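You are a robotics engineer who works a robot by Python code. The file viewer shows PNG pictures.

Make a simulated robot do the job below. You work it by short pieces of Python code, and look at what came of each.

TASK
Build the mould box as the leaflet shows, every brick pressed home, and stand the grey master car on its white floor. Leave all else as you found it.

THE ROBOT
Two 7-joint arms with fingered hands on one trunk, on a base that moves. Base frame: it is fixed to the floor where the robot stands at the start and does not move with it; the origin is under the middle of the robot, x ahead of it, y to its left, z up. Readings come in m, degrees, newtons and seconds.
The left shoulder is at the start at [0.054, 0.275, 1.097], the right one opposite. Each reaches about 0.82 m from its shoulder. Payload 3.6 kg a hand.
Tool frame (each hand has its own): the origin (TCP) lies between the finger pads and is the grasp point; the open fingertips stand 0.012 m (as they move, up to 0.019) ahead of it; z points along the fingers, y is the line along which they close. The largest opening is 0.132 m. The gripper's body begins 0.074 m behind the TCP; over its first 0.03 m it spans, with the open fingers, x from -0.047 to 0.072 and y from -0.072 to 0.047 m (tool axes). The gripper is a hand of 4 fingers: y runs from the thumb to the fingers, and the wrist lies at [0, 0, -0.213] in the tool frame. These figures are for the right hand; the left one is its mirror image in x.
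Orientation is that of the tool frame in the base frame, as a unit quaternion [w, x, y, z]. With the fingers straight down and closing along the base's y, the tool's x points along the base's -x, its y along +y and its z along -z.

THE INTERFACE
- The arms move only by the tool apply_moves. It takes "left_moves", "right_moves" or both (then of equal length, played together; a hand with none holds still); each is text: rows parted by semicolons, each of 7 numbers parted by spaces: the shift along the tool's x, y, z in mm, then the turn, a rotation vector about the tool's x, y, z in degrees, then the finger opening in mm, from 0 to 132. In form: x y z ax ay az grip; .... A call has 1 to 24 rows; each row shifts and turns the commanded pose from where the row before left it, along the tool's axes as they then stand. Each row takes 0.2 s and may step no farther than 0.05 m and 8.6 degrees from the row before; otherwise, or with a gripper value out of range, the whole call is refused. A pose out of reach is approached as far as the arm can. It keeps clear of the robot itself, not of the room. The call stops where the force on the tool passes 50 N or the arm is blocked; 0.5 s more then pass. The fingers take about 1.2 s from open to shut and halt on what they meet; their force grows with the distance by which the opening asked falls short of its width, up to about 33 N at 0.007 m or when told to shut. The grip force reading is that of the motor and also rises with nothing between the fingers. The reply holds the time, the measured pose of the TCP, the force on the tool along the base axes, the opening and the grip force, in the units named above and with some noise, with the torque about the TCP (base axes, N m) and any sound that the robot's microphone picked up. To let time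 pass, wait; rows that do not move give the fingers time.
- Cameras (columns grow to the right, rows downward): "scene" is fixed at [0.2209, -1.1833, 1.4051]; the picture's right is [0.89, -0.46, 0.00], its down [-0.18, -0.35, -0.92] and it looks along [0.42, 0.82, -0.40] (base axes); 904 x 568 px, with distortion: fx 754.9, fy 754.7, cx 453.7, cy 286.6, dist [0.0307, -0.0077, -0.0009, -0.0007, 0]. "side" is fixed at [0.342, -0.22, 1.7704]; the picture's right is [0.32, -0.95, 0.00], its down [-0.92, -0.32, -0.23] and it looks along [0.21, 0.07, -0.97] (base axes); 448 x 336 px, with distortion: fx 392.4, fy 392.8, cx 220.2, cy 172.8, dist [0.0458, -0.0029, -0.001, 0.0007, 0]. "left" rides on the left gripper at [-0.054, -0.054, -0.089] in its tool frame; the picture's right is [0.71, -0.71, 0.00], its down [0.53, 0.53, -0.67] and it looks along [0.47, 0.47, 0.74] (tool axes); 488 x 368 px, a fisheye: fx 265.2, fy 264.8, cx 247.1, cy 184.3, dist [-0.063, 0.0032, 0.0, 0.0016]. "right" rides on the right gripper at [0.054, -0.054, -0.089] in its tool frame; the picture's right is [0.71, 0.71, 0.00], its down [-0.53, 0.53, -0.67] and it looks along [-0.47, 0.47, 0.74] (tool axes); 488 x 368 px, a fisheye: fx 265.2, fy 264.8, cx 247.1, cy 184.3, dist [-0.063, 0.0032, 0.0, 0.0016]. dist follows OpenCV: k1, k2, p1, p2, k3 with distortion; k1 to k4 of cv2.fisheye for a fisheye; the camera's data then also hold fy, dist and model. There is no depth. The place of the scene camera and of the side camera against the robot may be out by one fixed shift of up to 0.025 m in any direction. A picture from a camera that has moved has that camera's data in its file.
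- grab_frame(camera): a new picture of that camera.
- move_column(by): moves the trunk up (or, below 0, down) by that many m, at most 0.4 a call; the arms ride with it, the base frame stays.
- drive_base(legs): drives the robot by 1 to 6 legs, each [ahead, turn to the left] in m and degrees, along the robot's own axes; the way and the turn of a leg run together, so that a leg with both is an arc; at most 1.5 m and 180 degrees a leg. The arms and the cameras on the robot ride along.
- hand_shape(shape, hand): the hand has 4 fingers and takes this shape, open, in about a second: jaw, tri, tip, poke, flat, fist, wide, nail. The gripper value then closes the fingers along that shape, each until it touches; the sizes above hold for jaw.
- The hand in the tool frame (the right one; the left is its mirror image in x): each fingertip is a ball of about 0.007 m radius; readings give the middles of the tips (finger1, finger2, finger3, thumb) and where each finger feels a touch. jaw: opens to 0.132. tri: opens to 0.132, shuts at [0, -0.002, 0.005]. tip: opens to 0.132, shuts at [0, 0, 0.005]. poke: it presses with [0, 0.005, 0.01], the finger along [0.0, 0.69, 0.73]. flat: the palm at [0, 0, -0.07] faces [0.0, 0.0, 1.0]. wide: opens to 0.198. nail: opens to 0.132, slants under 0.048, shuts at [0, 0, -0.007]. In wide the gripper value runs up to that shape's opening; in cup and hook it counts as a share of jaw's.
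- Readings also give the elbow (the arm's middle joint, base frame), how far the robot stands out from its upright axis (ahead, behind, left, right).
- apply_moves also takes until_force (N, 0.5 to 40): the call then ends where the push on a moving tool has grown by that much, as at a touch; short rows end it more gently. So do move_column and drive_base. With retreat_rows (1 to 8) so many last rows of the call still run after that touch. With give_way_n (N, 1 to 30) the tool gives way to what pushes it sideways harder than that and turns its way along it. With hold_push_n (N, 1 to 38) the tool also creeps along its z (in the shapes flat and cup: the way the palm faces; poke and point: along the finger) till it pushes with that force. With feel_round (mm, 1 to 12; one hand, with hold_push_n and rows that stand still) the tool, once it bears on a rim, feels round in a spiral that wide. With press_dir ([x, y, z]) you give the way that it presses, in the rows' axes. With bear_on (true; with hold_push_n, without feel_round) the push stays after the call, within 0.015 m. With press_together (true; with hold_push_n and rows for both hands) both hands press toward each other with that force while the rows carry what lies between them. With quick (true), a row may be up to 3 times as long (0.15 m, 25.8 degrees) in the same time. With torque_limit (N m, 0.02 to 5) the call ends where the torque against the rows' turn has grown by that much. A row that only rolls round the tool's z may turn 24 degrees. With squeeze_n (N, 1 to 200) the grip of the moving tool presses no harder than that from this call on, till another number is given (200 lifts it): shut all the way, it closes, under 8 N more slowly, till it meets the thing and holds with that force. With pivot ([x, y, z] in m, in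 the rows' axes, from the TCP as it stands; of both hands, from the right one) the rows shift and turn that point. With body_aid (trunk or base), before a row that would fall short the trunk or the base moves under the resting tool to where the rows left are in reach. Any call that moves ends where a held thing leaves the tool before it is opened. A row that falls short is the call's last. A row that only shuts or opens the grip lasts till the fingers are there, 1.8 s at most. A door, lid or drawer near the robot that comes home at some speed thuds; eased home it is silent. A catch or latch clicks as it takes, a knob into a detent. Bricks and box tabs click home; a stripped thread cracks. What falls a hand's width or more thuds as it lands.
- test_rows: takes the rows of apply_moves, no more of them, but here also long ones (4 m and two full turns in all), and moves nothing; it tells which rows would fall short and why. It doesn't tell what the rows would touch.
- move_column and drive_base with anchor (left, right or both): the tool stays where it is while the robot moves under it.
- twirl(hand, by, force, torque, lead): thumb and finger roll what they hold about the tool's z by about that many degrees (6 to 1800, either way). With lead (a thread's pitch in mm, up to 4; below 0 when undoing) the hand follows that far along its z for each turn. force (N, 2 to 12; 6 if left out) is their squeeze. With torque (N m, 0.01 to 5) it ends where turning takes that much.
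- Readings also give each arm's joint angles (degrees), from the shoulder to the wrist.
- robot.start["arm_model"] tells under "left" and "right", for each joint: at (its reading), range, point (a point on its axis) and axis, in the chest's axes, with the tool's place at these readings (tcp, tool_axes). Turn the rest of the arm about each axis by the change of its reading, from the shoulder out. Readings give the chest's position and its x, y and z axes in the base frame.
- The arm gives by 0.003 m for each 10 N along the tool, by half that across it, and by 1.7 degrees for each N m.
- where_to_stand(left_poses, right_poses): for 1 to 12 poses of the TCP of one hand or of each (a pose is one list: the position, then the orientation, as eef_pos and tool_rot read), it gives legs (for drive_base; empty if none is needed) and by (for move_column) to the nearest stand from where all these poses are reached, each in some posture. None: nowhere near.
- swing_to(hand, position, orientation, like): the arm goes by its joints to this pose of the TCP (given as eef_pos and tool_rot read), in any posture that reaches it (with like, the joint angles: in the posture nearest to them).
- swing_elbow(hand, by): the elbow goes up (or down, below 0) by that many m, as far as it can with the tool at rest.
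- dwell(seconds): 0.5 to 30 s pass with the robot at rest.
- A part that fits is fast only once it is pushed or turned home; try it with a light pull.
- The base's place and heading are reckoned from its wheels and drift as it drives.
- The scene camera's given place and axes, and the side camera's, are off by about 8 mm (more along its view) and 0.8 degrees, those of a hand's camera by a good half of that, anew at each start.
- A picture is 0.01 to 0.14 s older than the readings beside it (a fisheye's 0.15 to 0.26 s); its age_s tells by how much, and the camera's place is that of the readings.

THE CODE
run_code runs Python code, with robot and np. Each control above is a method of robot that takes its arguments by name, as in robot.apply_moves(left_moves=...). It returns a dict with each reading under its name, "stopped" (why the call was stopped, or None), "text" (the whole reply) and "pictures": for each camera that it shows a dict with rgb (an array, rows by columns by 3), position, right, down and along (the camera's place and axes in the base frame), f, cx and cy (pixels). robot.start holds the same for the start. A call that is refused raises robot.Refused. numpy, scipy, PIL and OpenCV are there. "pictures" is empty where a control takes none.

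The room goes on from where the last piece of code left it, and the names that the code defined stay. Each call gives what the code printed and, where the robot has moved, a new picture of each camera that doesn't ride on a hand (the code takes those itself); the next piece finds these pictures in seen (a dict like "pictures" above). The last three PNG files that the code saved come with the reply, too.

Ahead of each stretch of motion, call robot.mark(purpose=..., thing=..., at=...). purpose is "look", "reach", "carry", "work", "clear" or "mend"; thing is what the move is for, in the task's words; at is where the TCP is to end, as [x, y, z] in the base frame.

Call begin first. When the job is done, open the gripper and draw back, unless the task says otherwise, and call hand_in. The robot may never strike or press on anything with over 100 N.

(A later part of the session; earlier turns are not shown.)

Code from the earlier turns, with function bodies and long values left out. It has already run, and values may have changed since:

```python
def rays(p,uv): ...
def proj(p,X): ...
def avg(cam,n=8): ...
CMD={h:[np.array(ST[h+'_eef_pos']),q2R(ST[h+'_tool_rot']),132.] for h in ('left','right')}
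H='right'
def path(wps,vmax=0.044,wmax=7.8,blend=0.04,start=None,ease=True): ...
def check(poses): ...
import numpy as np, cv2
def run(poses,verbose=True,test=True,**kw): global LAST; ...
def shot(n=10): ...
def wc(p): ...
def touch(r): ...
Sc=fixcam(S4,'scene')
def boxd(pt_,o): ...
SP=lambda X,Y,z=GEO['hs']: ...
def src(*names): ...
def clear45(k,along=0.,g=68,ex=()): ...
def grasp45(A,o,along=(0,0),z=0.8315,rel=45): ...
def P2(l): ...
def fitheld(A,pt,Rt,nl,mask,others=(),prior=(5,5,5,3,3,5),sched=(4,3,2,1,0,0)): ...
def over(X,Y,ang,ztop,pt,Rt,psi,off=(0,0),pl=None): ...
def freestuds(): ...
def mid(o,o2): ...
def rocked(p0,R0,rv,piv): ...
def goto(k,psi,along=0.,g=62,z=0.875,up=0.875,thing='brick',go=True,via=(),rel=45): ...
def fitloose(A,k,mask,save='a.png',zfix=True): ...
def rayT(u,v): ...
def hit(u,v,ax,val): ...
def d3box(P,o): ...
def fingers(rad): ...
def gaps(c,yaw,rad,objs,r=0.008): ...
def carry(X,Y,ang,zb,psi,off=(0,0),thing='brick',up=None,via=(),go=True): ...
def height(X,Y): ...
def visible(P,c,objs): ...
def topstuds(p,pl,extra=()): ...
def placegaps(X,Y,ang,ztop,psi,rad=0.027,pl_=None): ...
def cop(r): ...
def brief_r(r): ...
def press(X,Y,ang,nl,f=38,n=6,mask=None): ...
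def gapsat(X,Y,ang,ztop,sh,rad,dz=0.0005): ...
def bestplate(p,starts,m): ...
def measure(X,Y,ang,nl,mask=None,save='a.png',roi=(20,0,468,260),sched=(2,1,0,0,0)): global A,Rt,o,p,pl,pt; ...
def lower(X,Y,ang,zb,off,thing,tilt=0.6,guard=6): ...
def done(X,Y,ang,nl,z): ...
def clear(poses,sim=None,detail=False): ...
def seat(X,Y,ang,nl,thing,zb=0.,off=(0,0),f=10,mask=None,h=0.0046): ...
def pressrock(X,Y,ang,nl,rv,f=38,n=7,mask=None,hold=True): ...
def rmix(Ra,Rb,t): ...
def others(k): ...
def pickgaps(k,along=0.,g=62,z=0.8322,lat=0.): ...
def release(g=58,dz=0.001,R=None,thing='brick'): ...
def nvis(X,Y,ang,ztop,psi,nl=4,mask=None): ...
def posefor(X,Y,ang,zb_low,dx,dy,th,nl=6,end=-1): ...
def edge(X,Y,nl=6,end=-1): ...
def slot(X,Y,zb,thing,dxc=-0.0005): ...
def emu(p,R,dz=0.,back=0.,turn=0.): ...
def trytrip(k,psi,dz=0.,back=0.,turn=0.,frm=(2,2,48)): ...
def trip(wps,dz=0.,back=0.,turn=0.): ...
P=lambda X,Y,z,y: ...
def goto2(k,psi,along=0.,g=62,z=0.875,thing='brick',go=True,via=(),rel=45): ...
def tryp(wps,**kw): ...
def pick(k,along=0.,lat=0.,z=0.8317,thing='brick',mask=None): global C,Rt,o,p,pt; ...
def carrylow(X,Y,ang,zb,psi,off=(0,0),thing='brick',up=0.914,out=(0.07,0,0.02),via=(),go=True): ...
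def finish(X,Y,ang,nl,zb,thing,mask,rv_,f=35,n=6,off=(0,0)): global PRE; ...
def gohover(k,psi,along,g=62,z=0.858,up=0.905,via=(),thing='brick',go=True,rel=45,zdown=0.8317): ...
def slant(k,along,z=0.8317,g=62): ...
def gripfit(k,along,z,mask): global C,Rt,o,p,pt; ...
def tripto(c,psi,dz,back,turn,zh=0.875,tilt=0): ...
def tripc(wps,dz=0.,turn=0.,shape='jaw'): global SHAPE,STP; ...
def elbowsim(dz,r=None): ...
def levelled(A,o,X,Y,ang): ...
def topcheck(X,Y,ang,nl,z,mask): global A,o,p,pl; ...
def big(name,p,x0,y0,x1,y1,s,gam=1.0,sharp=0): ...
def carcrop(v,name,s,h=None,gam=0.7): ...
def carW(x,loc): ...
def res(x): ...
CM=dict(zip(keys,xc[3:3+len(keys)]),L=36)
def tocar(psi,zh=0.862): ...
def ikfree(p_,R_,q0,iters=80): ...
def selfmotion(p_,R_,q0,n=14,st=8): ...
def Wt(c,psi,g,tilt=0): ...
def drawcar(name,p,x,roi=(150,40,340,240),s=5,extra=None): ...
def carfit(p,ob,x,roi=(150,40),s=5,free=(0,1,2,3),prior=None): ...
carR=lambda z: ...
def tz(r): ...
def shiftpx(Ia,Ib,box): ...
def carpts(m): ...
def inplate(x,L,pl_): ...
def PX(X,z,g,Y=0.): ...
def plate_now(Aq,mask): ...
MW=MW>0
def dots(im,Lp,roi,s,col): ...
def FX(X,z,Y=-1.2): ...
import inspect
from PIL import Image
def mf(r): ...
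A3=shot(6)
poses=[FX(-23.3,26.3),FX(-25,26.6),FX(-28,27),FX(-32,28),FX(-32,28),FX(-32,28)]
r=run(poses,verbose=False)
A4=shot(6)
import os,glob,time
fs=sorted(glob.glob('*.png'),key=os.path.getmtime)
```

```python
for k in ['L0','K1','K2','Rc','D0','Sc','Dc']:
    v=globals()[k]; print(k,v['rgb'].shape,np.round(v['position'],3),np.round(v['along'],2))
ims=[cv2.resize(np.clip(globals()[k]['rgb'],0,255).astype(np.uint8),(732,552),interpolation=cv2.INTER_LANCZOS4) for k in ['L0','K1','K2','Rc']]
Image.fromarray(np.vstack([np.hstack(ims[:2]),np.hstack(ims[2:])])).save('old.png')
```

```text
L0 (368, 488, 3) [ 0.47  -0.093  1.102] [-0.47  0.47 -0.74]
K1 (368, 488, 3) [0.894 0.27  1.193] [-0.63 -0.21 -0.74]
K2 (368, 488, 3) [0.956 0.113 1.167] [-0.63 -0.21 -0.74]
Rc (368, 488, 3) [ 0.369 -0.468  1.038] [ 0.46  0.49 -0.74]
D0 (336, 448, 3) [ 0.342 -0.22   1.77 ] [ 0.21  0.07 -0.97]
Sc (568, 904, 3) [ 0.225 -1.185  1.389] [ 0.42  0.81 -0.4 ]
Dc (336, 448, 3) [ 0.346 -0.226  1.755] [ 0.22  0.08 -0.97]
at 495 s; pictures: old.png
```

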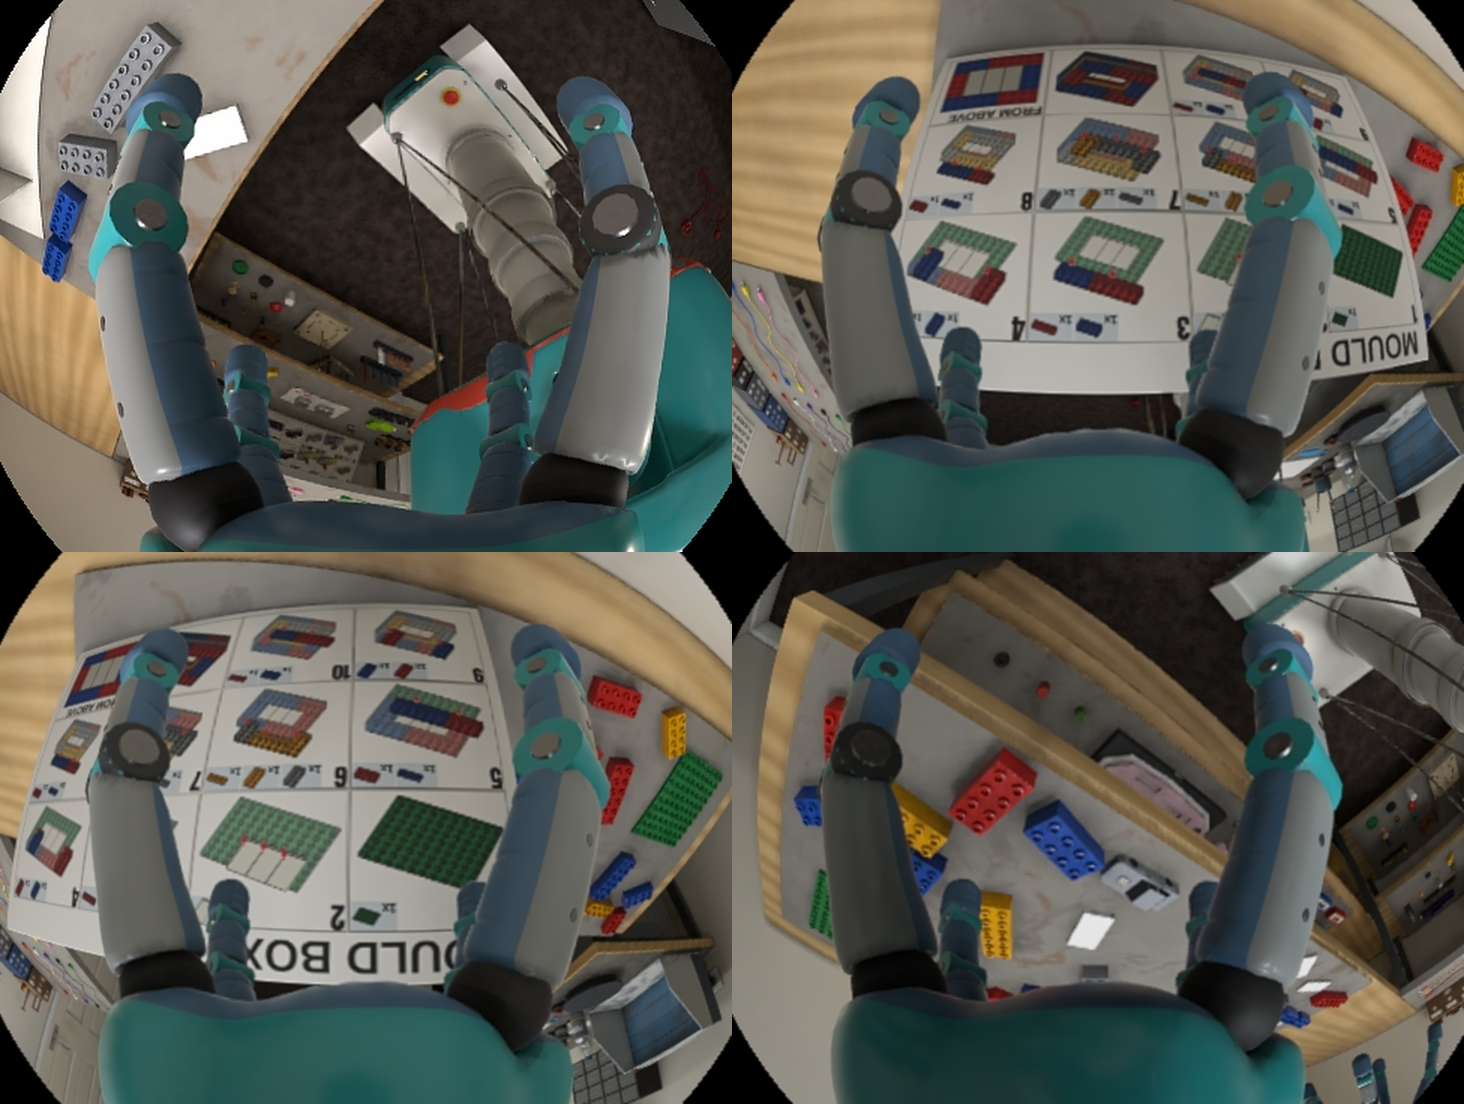

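```python
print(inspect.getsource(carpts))
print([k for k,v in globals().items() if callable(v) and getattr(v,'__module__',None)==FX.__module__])
A4=shot(12)
pl4,t4,tp4=plate_now(A4,MW); print(np.round(tp4,1))
big('crop.png',A4,270,0,400,70,8,0.8,0.8);
```

```text
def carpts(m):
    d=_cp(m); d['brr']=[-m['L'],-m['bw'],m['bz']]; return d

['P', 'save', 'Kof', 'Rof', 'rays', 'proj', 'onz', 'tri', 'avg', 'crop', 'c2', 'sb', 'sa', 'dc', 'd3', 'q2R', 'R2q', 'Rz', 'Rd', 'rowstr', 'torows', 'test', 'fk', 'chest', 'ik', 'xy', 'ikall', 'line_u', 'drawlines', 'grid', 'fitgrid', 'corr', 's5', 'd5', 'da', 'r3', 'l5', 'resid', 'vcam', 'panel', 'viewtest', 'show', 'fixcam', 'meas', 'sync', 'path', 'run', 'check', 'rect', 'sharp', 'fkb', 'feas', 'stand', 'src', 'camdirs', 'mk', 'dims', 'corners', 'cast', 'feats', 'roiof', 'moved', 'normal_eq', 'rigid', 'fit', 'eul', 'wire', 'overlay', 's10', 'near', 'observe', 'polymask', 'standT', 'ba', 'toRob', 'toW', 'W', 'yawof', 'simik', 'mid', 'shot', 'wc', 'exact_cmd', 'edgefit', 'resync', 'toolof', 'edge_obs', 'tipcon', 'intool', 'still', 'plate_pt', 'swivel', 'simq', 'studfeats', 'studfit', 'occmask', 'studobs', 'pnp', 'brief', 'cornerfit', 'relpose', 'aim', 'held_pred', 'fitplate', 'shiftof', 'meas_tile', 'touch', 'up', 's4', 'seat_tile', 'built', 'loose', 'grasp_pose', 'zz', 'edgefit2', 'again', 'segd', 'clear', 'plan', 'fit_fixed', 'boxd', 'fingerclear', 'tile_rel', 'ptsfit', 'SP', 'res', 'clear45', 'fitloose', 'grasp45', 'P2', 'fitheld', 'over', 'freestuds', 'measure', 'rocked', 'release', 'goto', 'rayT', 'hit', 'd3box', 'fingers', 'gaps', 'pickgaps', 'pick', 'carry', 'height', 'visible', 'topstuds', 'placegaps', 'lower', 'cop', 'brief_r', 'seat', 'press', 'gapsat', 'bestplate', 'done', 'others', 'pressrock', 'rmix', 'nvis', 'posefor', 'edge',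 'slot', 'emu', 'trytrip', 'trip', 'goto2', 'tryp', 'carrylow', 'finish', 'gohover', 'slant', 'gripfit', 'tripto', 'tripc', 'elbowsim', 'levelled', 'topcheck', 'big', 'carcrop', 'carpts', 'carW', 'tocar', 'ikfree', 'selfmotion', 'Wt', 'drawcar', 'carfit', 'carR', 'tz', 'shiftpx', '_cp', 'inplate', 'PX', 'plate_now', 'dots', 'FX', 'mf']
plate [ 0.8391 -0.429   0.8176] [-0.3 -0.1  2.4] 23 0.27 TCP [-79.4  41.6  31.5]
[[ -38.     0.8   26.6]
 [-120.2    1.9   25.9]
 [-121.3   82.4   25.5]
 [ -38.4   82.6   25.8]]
at 495 s; pictures: crop.png
```

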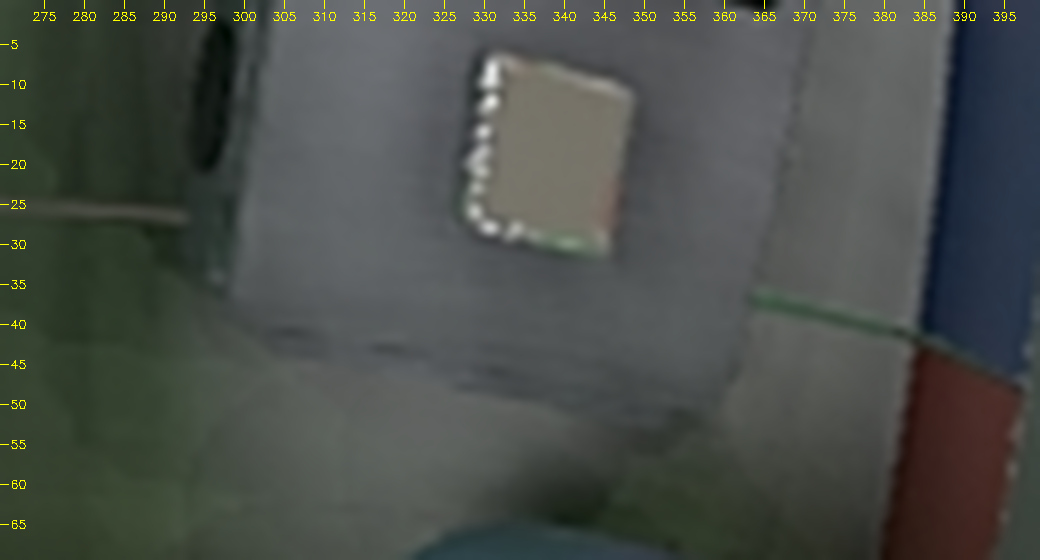

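```python
def bp(Aq,pl_,px,z):
    p_=wc(Aq); d=np.atleast_2d(rays(p_,np.array(px,float))); o=np.array(p_['position'])
    Ri=pl_['R'].inv(); o=Ri.apply(o-pl_['p'])*1e3; d=Ri.apply(d)
    return np.round(o+d*((z-o[2])/d[:,2])[:,None],1)
print('seam',bp(A4,pl4,[[275,25.5],[292,26.5],[364,37],[384,41.5]],6.1))
print('nose',bp(A4,pl4,[[299,38],[305,41.5],[330,46.5],[354,52],[360,50]],15.5))
print('badge',bp(A4,pl4,[[330.5,6.5],[348.5,11],[345.5,31],[328.5,28]],18.5))
print('hood edges',bp(A4,pl4,[[303,2],[370,5]],19.5))
print('wheel',bp(A4,pl4,[[296,8]],10.6))
```

```text
seam [[-16.1  23.1   6.1]
 [-16.   15.6   6.1]
 [-16.  -19.8   6.1]
 [-15.9 -31.4   6.1]]
nose [[-19.9  14.   15.5]
 [-21.3  11.3  15.5]
 [-22.3   0.1  15.5]
 [-23.1 -11.5  15.5]
 [-21.6 -14.3  15.5]]
badge [[ -3.4   2.4  18.5]
 [ -3.9  -5.5  18.5]
 [-13.5  -5.   18.5]
 [-13.4   2.6  18.5]]
hood edges [[ -3.1  14.   19.5]
 [  1.3 -14.7  19.5]]
wheel [[-6.5 15.  10.6]]
at 495 s; pictures: none, as the robot has not moved
```

```python
p0=CMD[H][0].copy(); R0=CMD[H][1]; tf=tp4[0].copy()
robot.mark(purpose='mend',thing='grey master car',at=[float(v) for v in FX(-12,27,0)[0]])
r=run([FX(-35,30,0.6),FX(-27,32,0.3),FX(-18,32,0),FX(-13,31,0),FX(-12,29.5,0)],verbose=False)
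print(r['right_wrist_force'],touch(r),r['short'])
zc=29.5
for k in range(7):
    if touch(r): break
    zc-=1.0
    r=run([FX(-12,zc,0)]*3,verbose=False)
    print(zc,mf(r),touch(r))
A5_=shot(6)
Image.fromarray(np.clip(A5_['rgb'],0,255).astype(np.uint8)).resize((976,736),Image.LANCZOS).save('now_right.png')
```

```text
[0.4, -0.3, 2.3] ['right_touch: [[0.0607, -0.0007, 0.0125], -, -, -]'] False
at 496 s; pictures: scene, side, now_right.png
```

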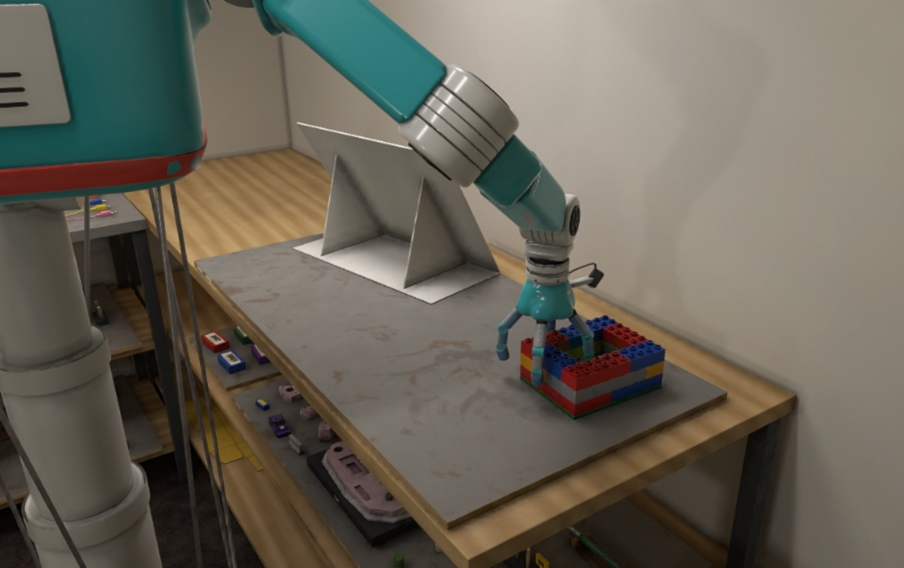

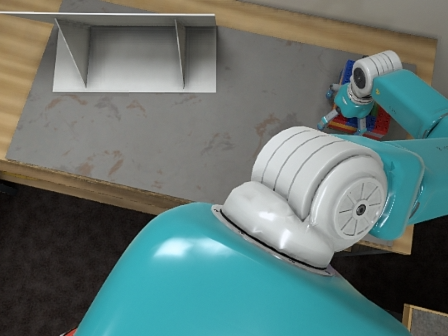

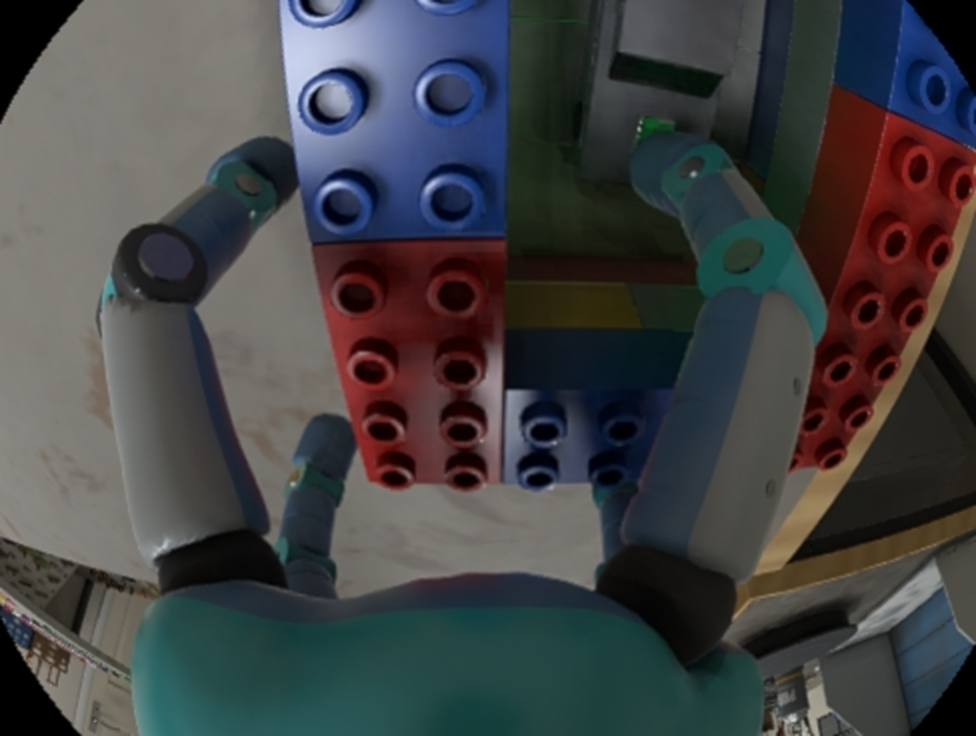

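```python
robot.mark(purpose='mend',thing='grey master car',at=[float(v) for v in FX(-23,29.5,0)[0]])
r=run([FX(x,29.5,0) for x in (-13.5,-15.5,-18,-20.5,-22,-23,-23,-23)],verbose=False)
print(mf(r),touch(r),r['short'])
A6_=shot(10)
pl6,t6,tp6=plate_now(A6_,MW); print(np.round(tp6,1))
Image.fromarray(np.clip(A6_['rgb'],0,255).astype(np.uint8)).resize((976,736),Image.LANCZOS).save('now_right.png')
big('crop.png',A6_,270,0,400,110,7,0.7,0.8);
```

```text
[-0.25  0.08  0.21] [] False
plate [ 0.8376 -0.4291  0.8185] [-0.2 -0.1  2.3] 26 0.27 TCP [-65.2  40.1  33.9]
[[ -24.5   -0.9   27.8]
 [-105.9    0.3   28.4]
 [-107.1   80.8   27.9]
 [ -24.2   81.1   28.2]]
at 498 s; pictures: scene, side, now_right.png, crop.png
```

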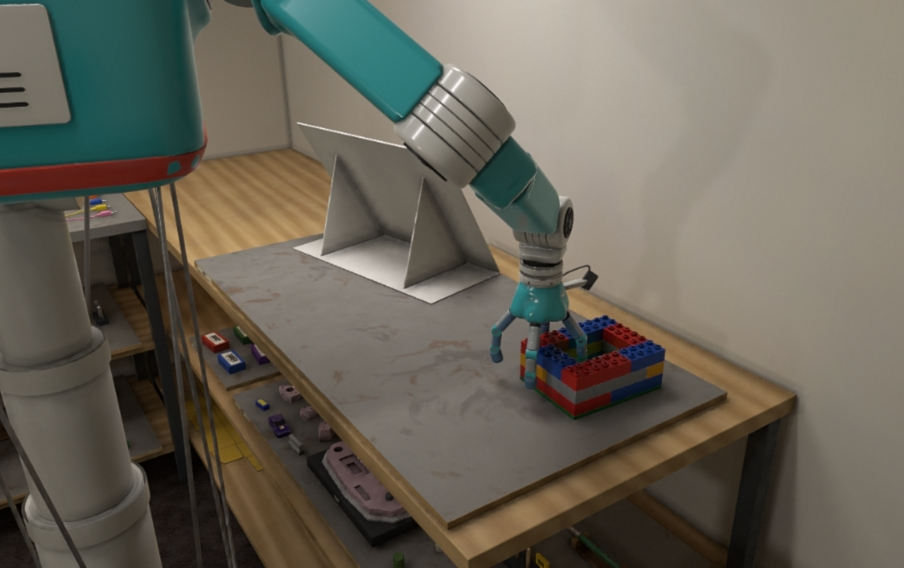

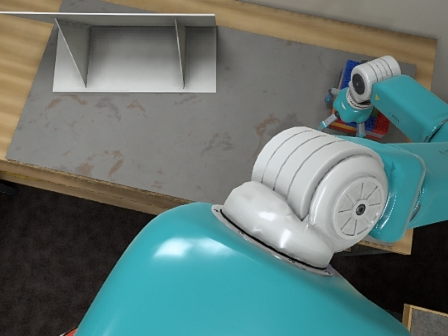

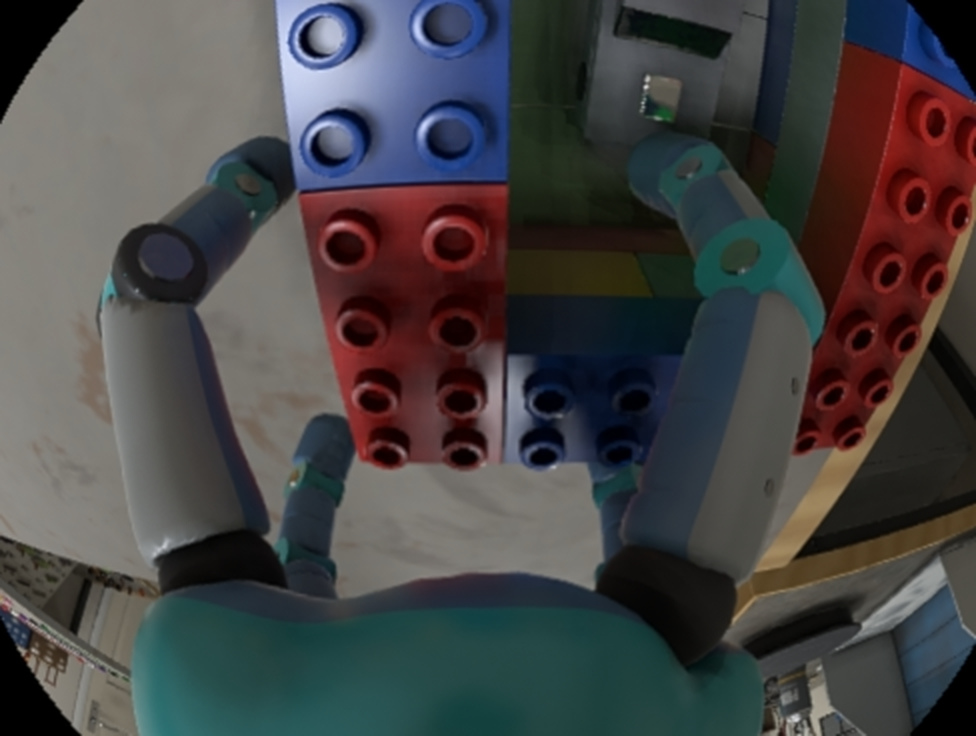

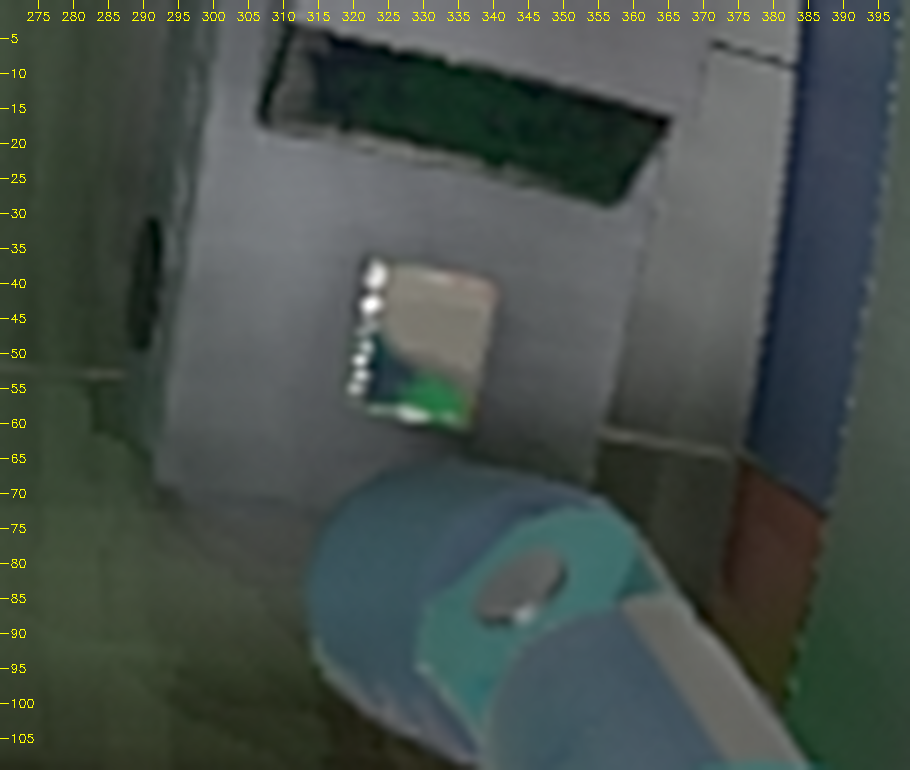

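```python
print('seam',bp(A6_,pl6,[[275,52.8],[286,53.5],[357,62],[374,64.5],[372,5.5]],6.1))
print('nose',bp(A6_,pl6,[[293,68],[300,71],[312,73]],15.5))
print('badge',bp(A6_,pl6,[[322.5,36.5],[340.5,40],[336.5,61],[320,57.5]],18.5))
print('windscreen base',bp(A6_,pl6,[[306.5,17.5],[357.5,29]],19.95))
print('roof front',bp(A6_,pl6,[[311,3.5],[365,16.5]],27.2))
print('wheel',bp(A6_,pl6,[[290.5,40]],10.6))
```

```text
seam [[-16.   20.9   6.1]
 [-16.   15.8   6.1]
 [-16.2 -20.5   6.1]
 [-15.9 -30.5   6.1]
 [ 16.1 -24.9   6.1]]
nose [[-20.6  13.7  15.5]
 [-21.8  10.5  15.5]
 [-22.3   4.9  15.5]]
badge [[ -3.7   2.7  18.5]
 [ -4.1  -5.6  18.5]
 [-14.3  -4.9  18.5]
 [-13.6   2.8  18.5]]
windscreen base [[  4.2  10.4  20. ]
 [  2.7 -12.3  20. ]]
roof front [[ 10.9  10.7  27.2]
 [  9.6 -11.8  27.2]]
wheel [[-8.2 14.8 10.6]]
at 498 s; pictures: none, as the robot has not moved
```

```python
pc=CMD[H][0].copy(); Rc_=CMD[H][1]
sc_=seen['scene']; sd_=seen['side']
for tgt in ([0.66,-0.56,1.03],[0.70,-0.58,1.05],[0.64,-0.52,1.02]):
    t_=np.array(tgt)
    pts=np.array([t_,t_+[0,0,.1],t_+[0,0,.213],[0.837,-0.429,0.875]])
    print(tgt,'scene',np.round(proj(sc_,pts)).tolist(),'side',np.round(proj(sd_,pts)).tolist())
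```

```text
[0.66, -0.56, 1.03] scene [[546.0, 328.0], [550.0, 243.0], [556.0, 137.0], [592.0, 363.0]] side [[441.0, 163.0], [475.0, 148.0], [528.0, 124.0], [367.0, 95.0]]
[0.7, -0.58, 1.05] scene [[587.0, 311.0], [593.0, 225.0], [602.0, 117.0], [592.0, 363.0]] side [[463.0, 144.0], [500.0, 126.0], [560.0, 96.0], [367.0, 95.0]]
[0.64, -0.52, 1.02] scene [[511.0, 325.0], [514.0, 244.0], [517.0, 141.0], [592.0, 363.0]] side [[416.0, 167.0], [445.0, 153.0], [490.0, 131.0], [367.0, 95.0]]
at 498 s; pictures: none, as the robot has not moved
```

```python
up1=pc+np.array([0,0,0.075])
robot.mark(purpose='clear',thing='grey master car',at=[float(v) for v in up1])
poses=[(pc+np.array([0,0,dz]),Rc_,102) for dz in (0.006,0.02,0.04,0.06,0.075)]
r=run(poses,verbose=False)
print(r['right_wrist_force'],touch(r),r['short'],r['right_eef_pos'])
A7_=shot(12)
pl7,t7,tp7=plate_now(A7_,MW); print(np.round(tp7,1))
Image.fromarray(np.clip(A7_['rgb'],0,255).astype(np.uint8)).resize((976,736),Image.LANCZOS).save('now_right.png')
big('crop.png',A7_,250,0,370,90,8,0.7,0.8);
```

```text
[0.4, 0.2, 0.9] [] False [0.7816, -0.385, 0.9283]
plate [ 0.84   -0.4284  0.8195] [-0.1 -0.5  2.4] 22 0.15 TCP [-65.   40.  109.4]
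[[ -24.5   -1.   103.1]
 [-105.8    0.4  104.2]
 [-106.9   80.8  103.6]
 [ -24.    81.   103.3]]
at 500 s; pictures: scene, side, now_right.png, crop.png
```

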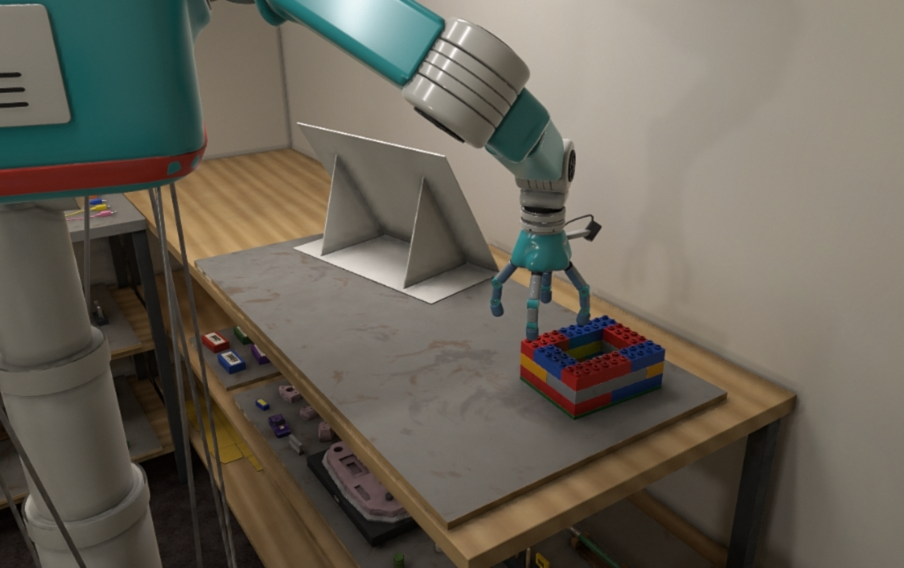

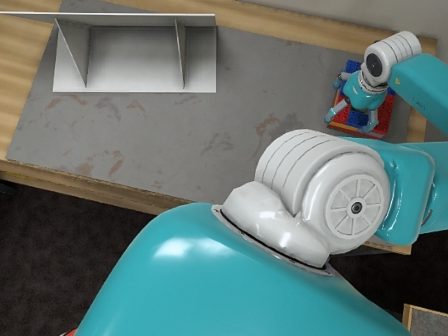

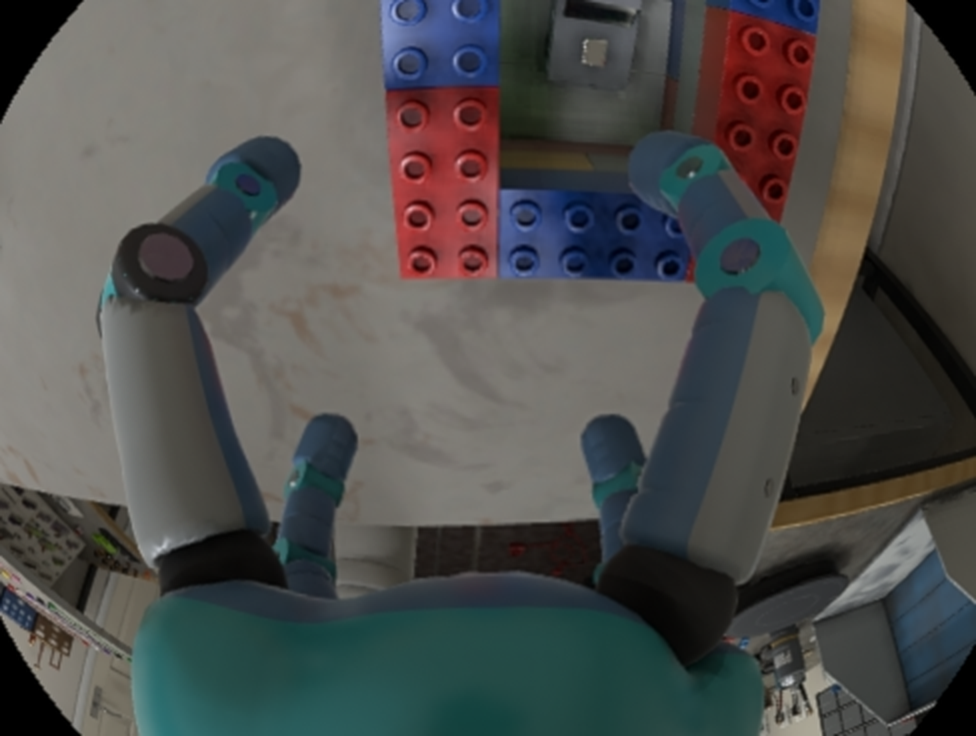

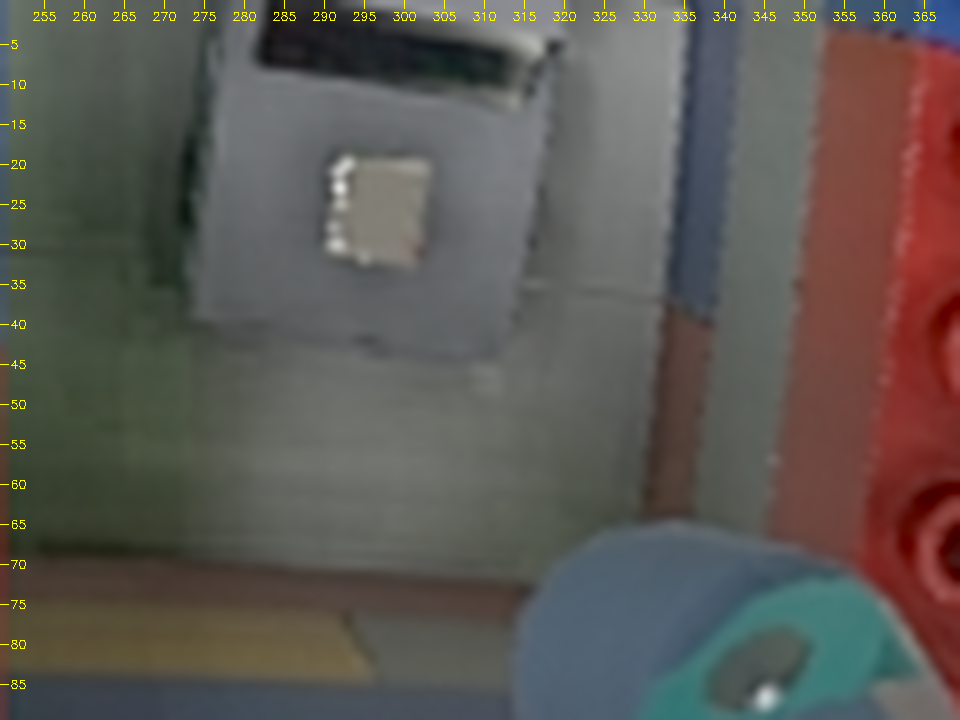

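```python
def rayp(Aq,pl_,px):
    p_=wc(Aq); d=rays(p_,np.array([px],float))[0]; Ri=pl_['R'].inv()
    return Ri.apply(np.array(p_['position'])-pl_['p'])*1e3,Ri.apply(d)
def tri2(rs):
    M=sum(np.eye(3)-np.outer(d,d) for o,d in rs); v=sum((np.eye(3)-np.outer(d,d))@o for o,d in rs)
    x=np.linalg.solve(M,v); return np.round(x,1)
obs={'badge rl':([322.5,36.5],[291.5,19.5]),'badge rr':([340.5,40],[303.3,19.8]),'badge fr':([336.5,61],[301.5,33]),'badge fl':([320,57.5],[290.7,31]),
 'ws l':([306.5,17.5],[281.3,7.8]),'ws r':([357.5,29],[314.7,12.8]),'roof r':([365,16.5],[319.8,5.0]),'nose l':([293,68],[273.5,39])}
for k,(a_,b_) in obs.items(): print(k,tri2([rayp(A6_,pl6,a_),rayp(A7_,pl7,b_)]))
# scene view: fit the box pose from its corners, then project the roof for several pitches
S9=avg('scene',12)
big('crop2.png',S9,560,330,640,380,12,0.6,0.6)
print(Sc.keys())
for pitch in (0,3,6,10):
    th=np.radians(pitch)
    out=[]
    for nm in ('rrr','rfr','rrl','rfl','dr','dl'):
        x,y,z=carpts(CM)[nm]; dx=CM['a']-x; dz=z-CM['wz']
        X=10-CM['a']+dx*np.cos(th)-dz*np.sin(th); Z=6.1+CM['wz']+dx*np.sin(th)+dz*np.cos(th)
        Pw=pl6['R'].apply(np.array([X,-y-0.7,Z])*1e-3)+pl6['p']
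        out.append((nm,np.round(proj(Sc,Pw[None])[0],1).tolist()))
    print(pitch,out)
for nm,c in dict(inner_pp=[48,32,57.6],outer_mm=[-80,-64,57.6],outer_pm=[80,-64,57.6],l2=[48,32,38.4]).items():
    print(nm,np.round(proj(Sc,(pl6['R'].apply(np.array(c)*1e-3)+pl6['p'])[None])[0],1))
```

```text
badge rl [-4.2  2.8 18.4]
badge rr [-3.7 -4.7 20.8]
badge fr [-13.9  -4.2  20.4]
badge fl [-13.1   3.5  20.8]
ws l [ 4.  10.3 19.3]
ws r [  2.6 -13.   18.4]
roof r [  9.3 -16.7  16.8]
nose l [-20.5  14.3  16.6]
dict_keys(['position', 'right', 'down', 'along', 'f', 'cx', 'cy', 'fy', 'dist', 'model', 'age_s', 'rgb'])
0 [('rrr', [601.8, 354.1]), ('rfr', [591.8, 357.3]), ('rrl', [612.8, 361.0]), ('rfl', [602.6, 364.3]), ('dr', [609.2, 355.0]), ('dl', [622.1, 363.0])]
3 [('rrr', [601.4, 353.0]), ('rfr', [591.3, 356.9]), ('rrl', [612.4, 359.9]), ('rfl', [602.2, 363.9]), ('dr', [609.1, 353.3]), ('dl', [622.0, 361.4])]
6 [('rrr', [601.0, 352.0]), ('rfr', [590.9, 356.4]), ('rrl', [612.0, 358.9]), ('rfl', [601.7, 363.5]), ('dr', [608.8, 351.8]), ('dl', [621.8, 359.8])]
10 [('rrr', [600.3, 350.8]), ('rfr', [590.2, 355.9]), ('rrl', [611.3, 357.6]), ('rfl', [601.1, 363.0]), ('dr', [608.4, 349.8]), ('dl', [621.3, 357.8])]
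inner_pp [603.7 327.3]
outer_mm [576.  378.6]
outer_pm [666.4 348.2]
l2 [602.9 338.7]
at 500 s; pictures: crop2.png
```

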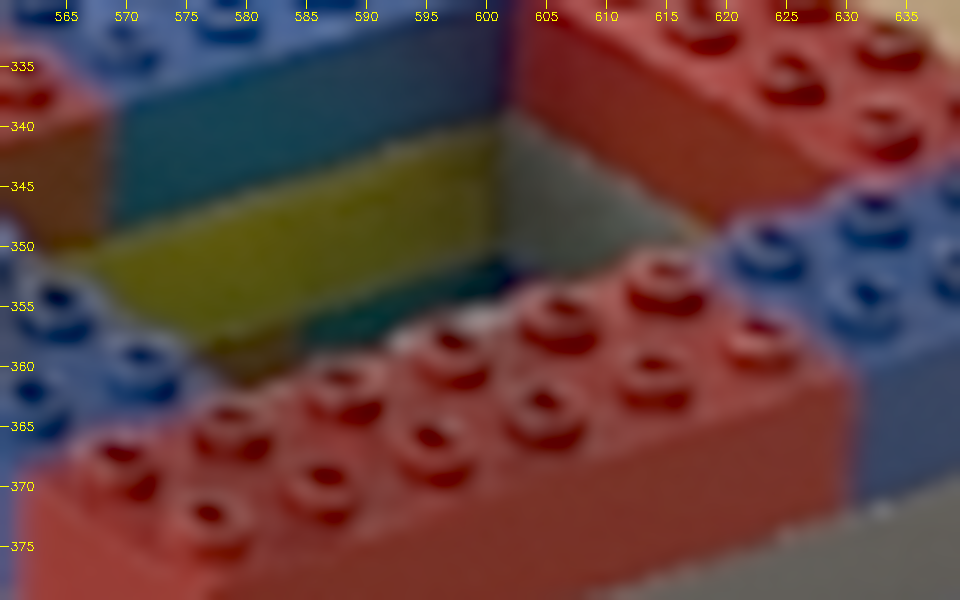

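```python
end=np.array([0.65,-0.52,1.05])
poses=path([(np.array([0.76,-0.405,0.975]),Rc_,112),(end,Rc_,132)])
print(len(poses),check(poses))
if check(poses)=='every row is in reach':
    robot.mark(purpose='clear',thing='mould box',at=[float(v) for v in end])
    r=run(poses)
    D9=avg('side',12); S10=avg('scene',8)
    big('crop.png',D9,330,55,410,135,11,0.7,0.8)
    big('crop2.png',S10,505,295,685,430,6,0.8,0.6)
```

```text
8 every row is in reach
{'stopped': None, 'time': 501.7, 'right_eef_pos': [0.6499, -0.5194, 1.0507], 'right_tool_rot': [0.0, 0.934, -0.357, 0.001], 'right_wrist_force': [-0.1, 0.0, 0.2], 'right_wrist_torque': [0.0, 0.04, -0.01], 'right_opening': 0.1321, 'right_grip_force': 0.1, 'right_joint angles': [-61.4, -6.5, 73.8, 123.6, -122.7, 99.8, -40.2], 'right_elbow': [0.3608, -0.5376, 1.232], 'robot x, y, heading': [0.1717, -0.2509, 81.8]}
["right joints allow a turn about the tool's z of: [220.0, -130.0]", 'stops so far: 1']
at 502 s; pictures: scene, side, crop.png, crop2.png
```

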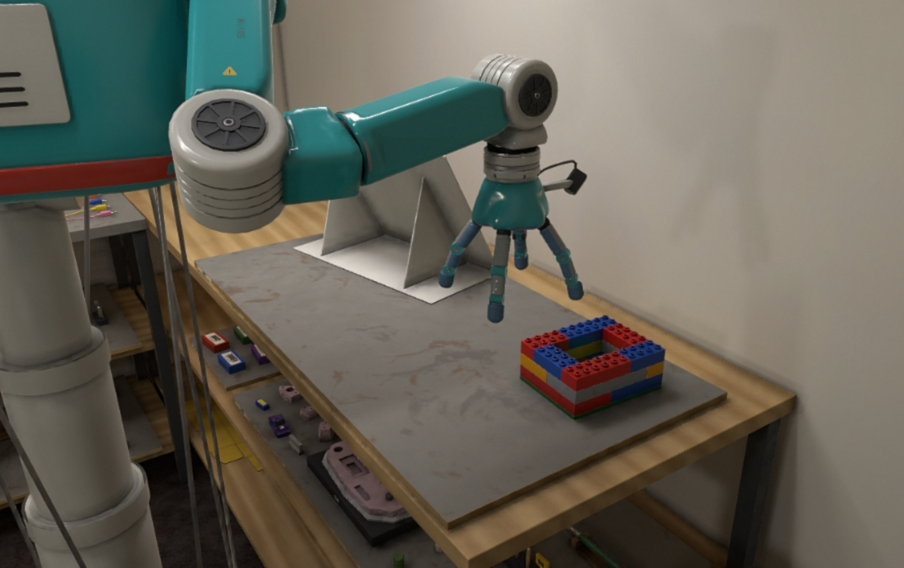

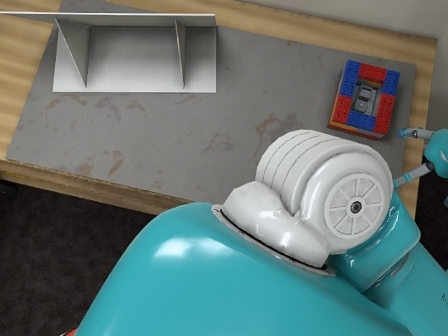

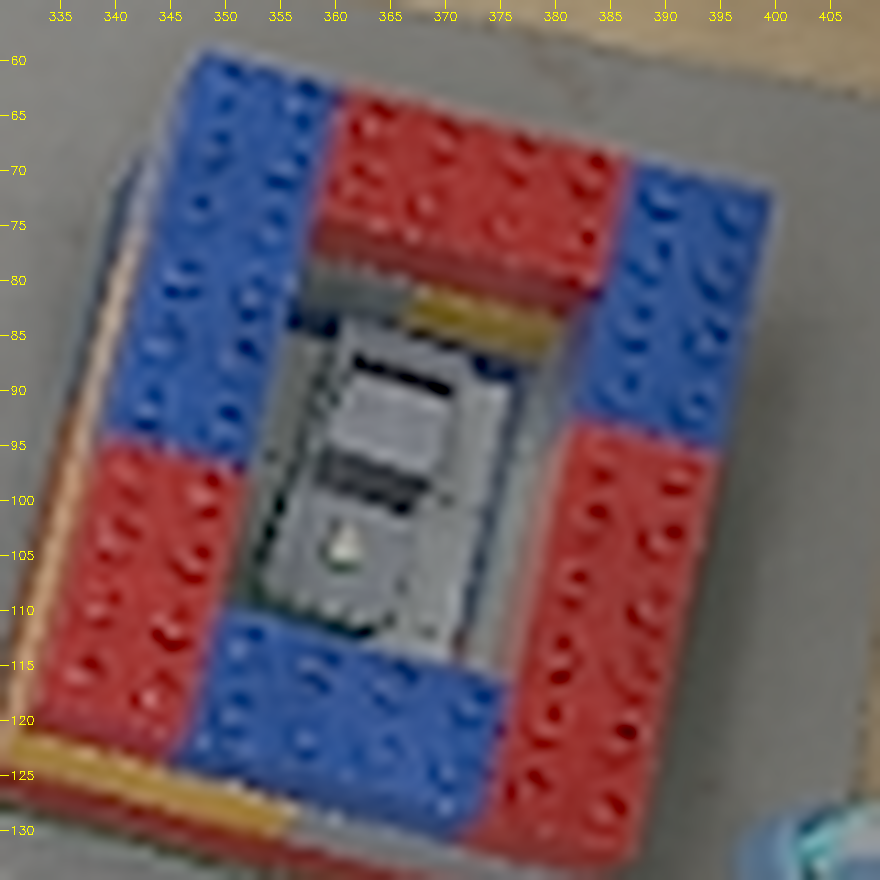

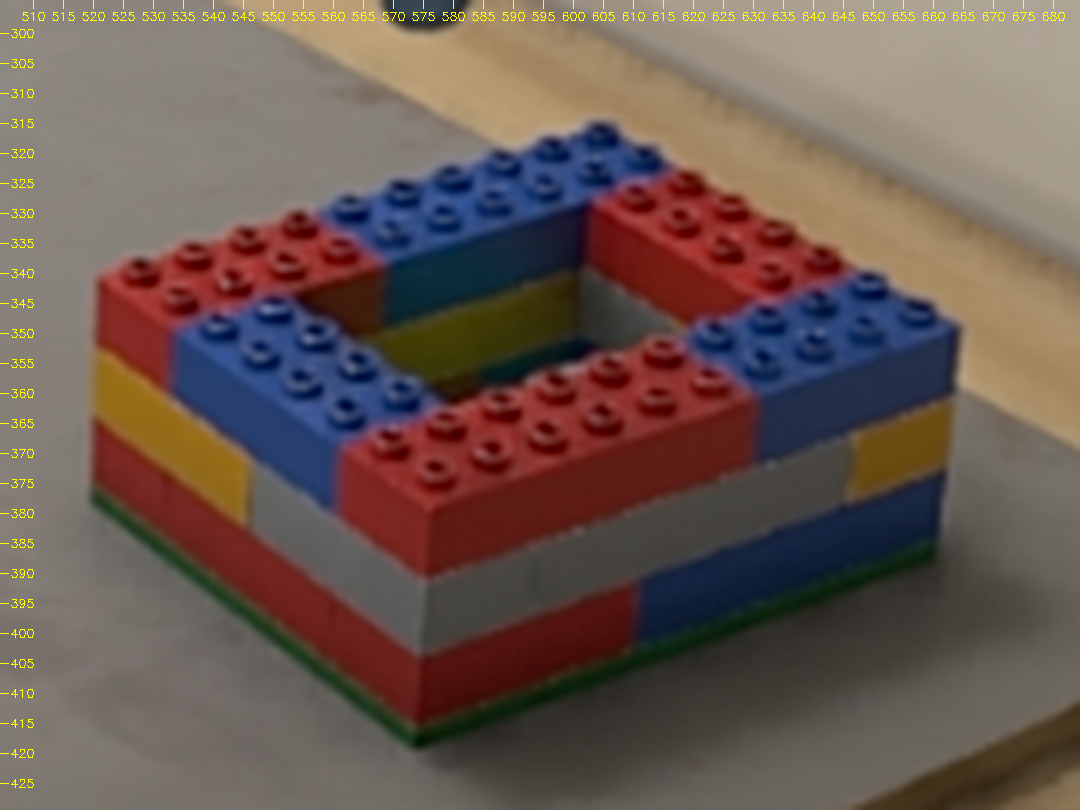

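```python
s0=robot.start['pictures']['scene']['rgb']; d0=robot.start['pictures']['side']['rgb']
s1=np.clip(S10['rgb'],0,255).astype(np.uint8); d1=np.clip(D9['rgb'],0,255).astype(np.uint8)
Image.fromarray(np.vstack([s0,s1])).save('cmp_scene.png')
Image.fromarray(np.hstack([d0,d1])).resize((1792,672),Image.LANCZOS).save('cmp_side.png')
```

```text
at 502 s; pictures: cmp_scene.png, cmp_side.png
```

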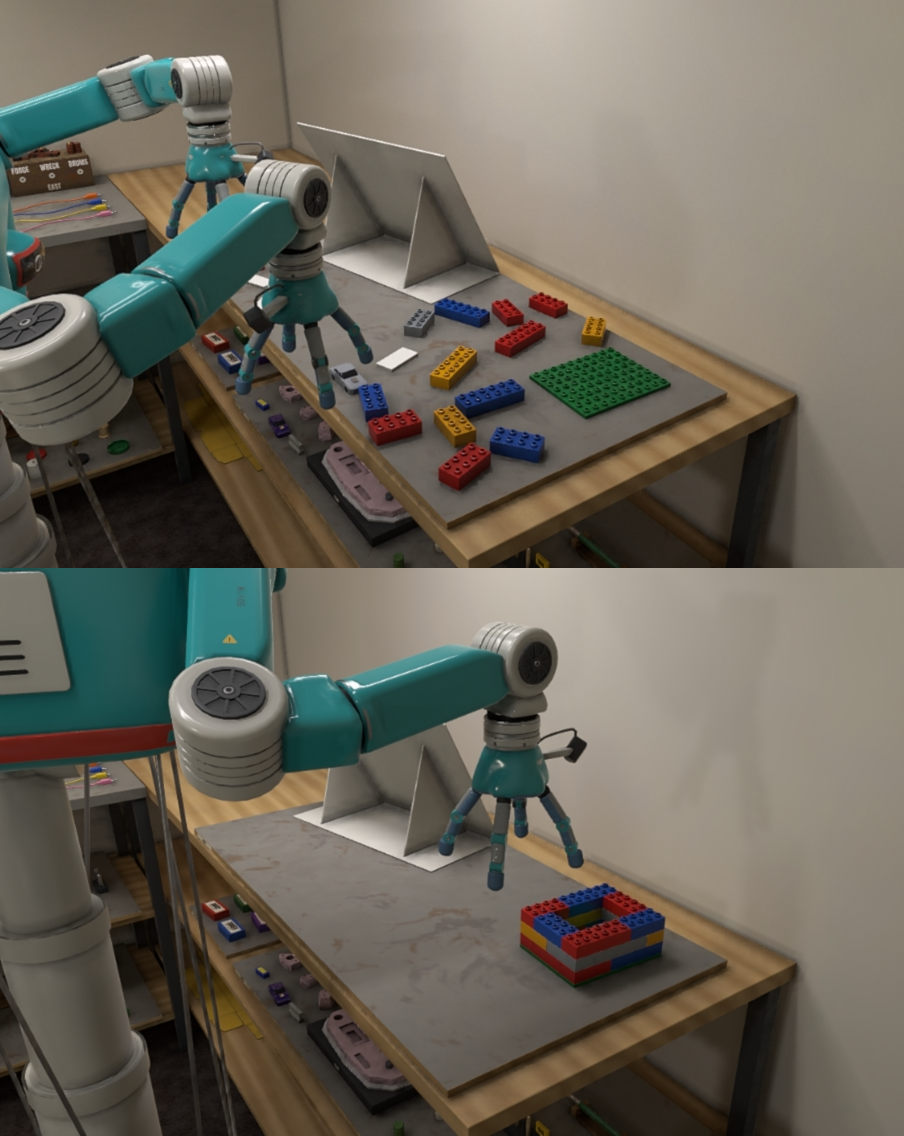

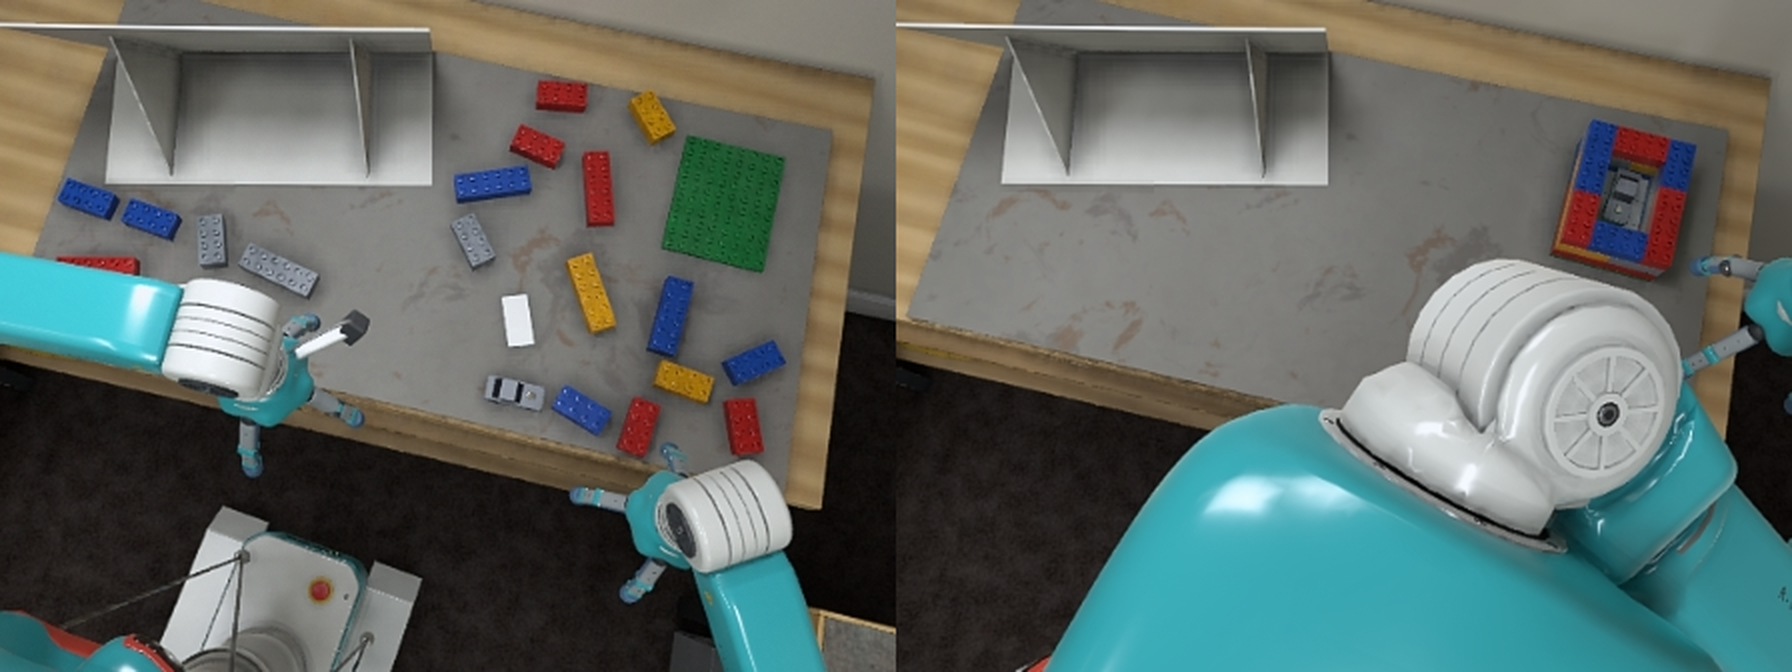

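Request:
hand_in()

```text
Handed in.
```

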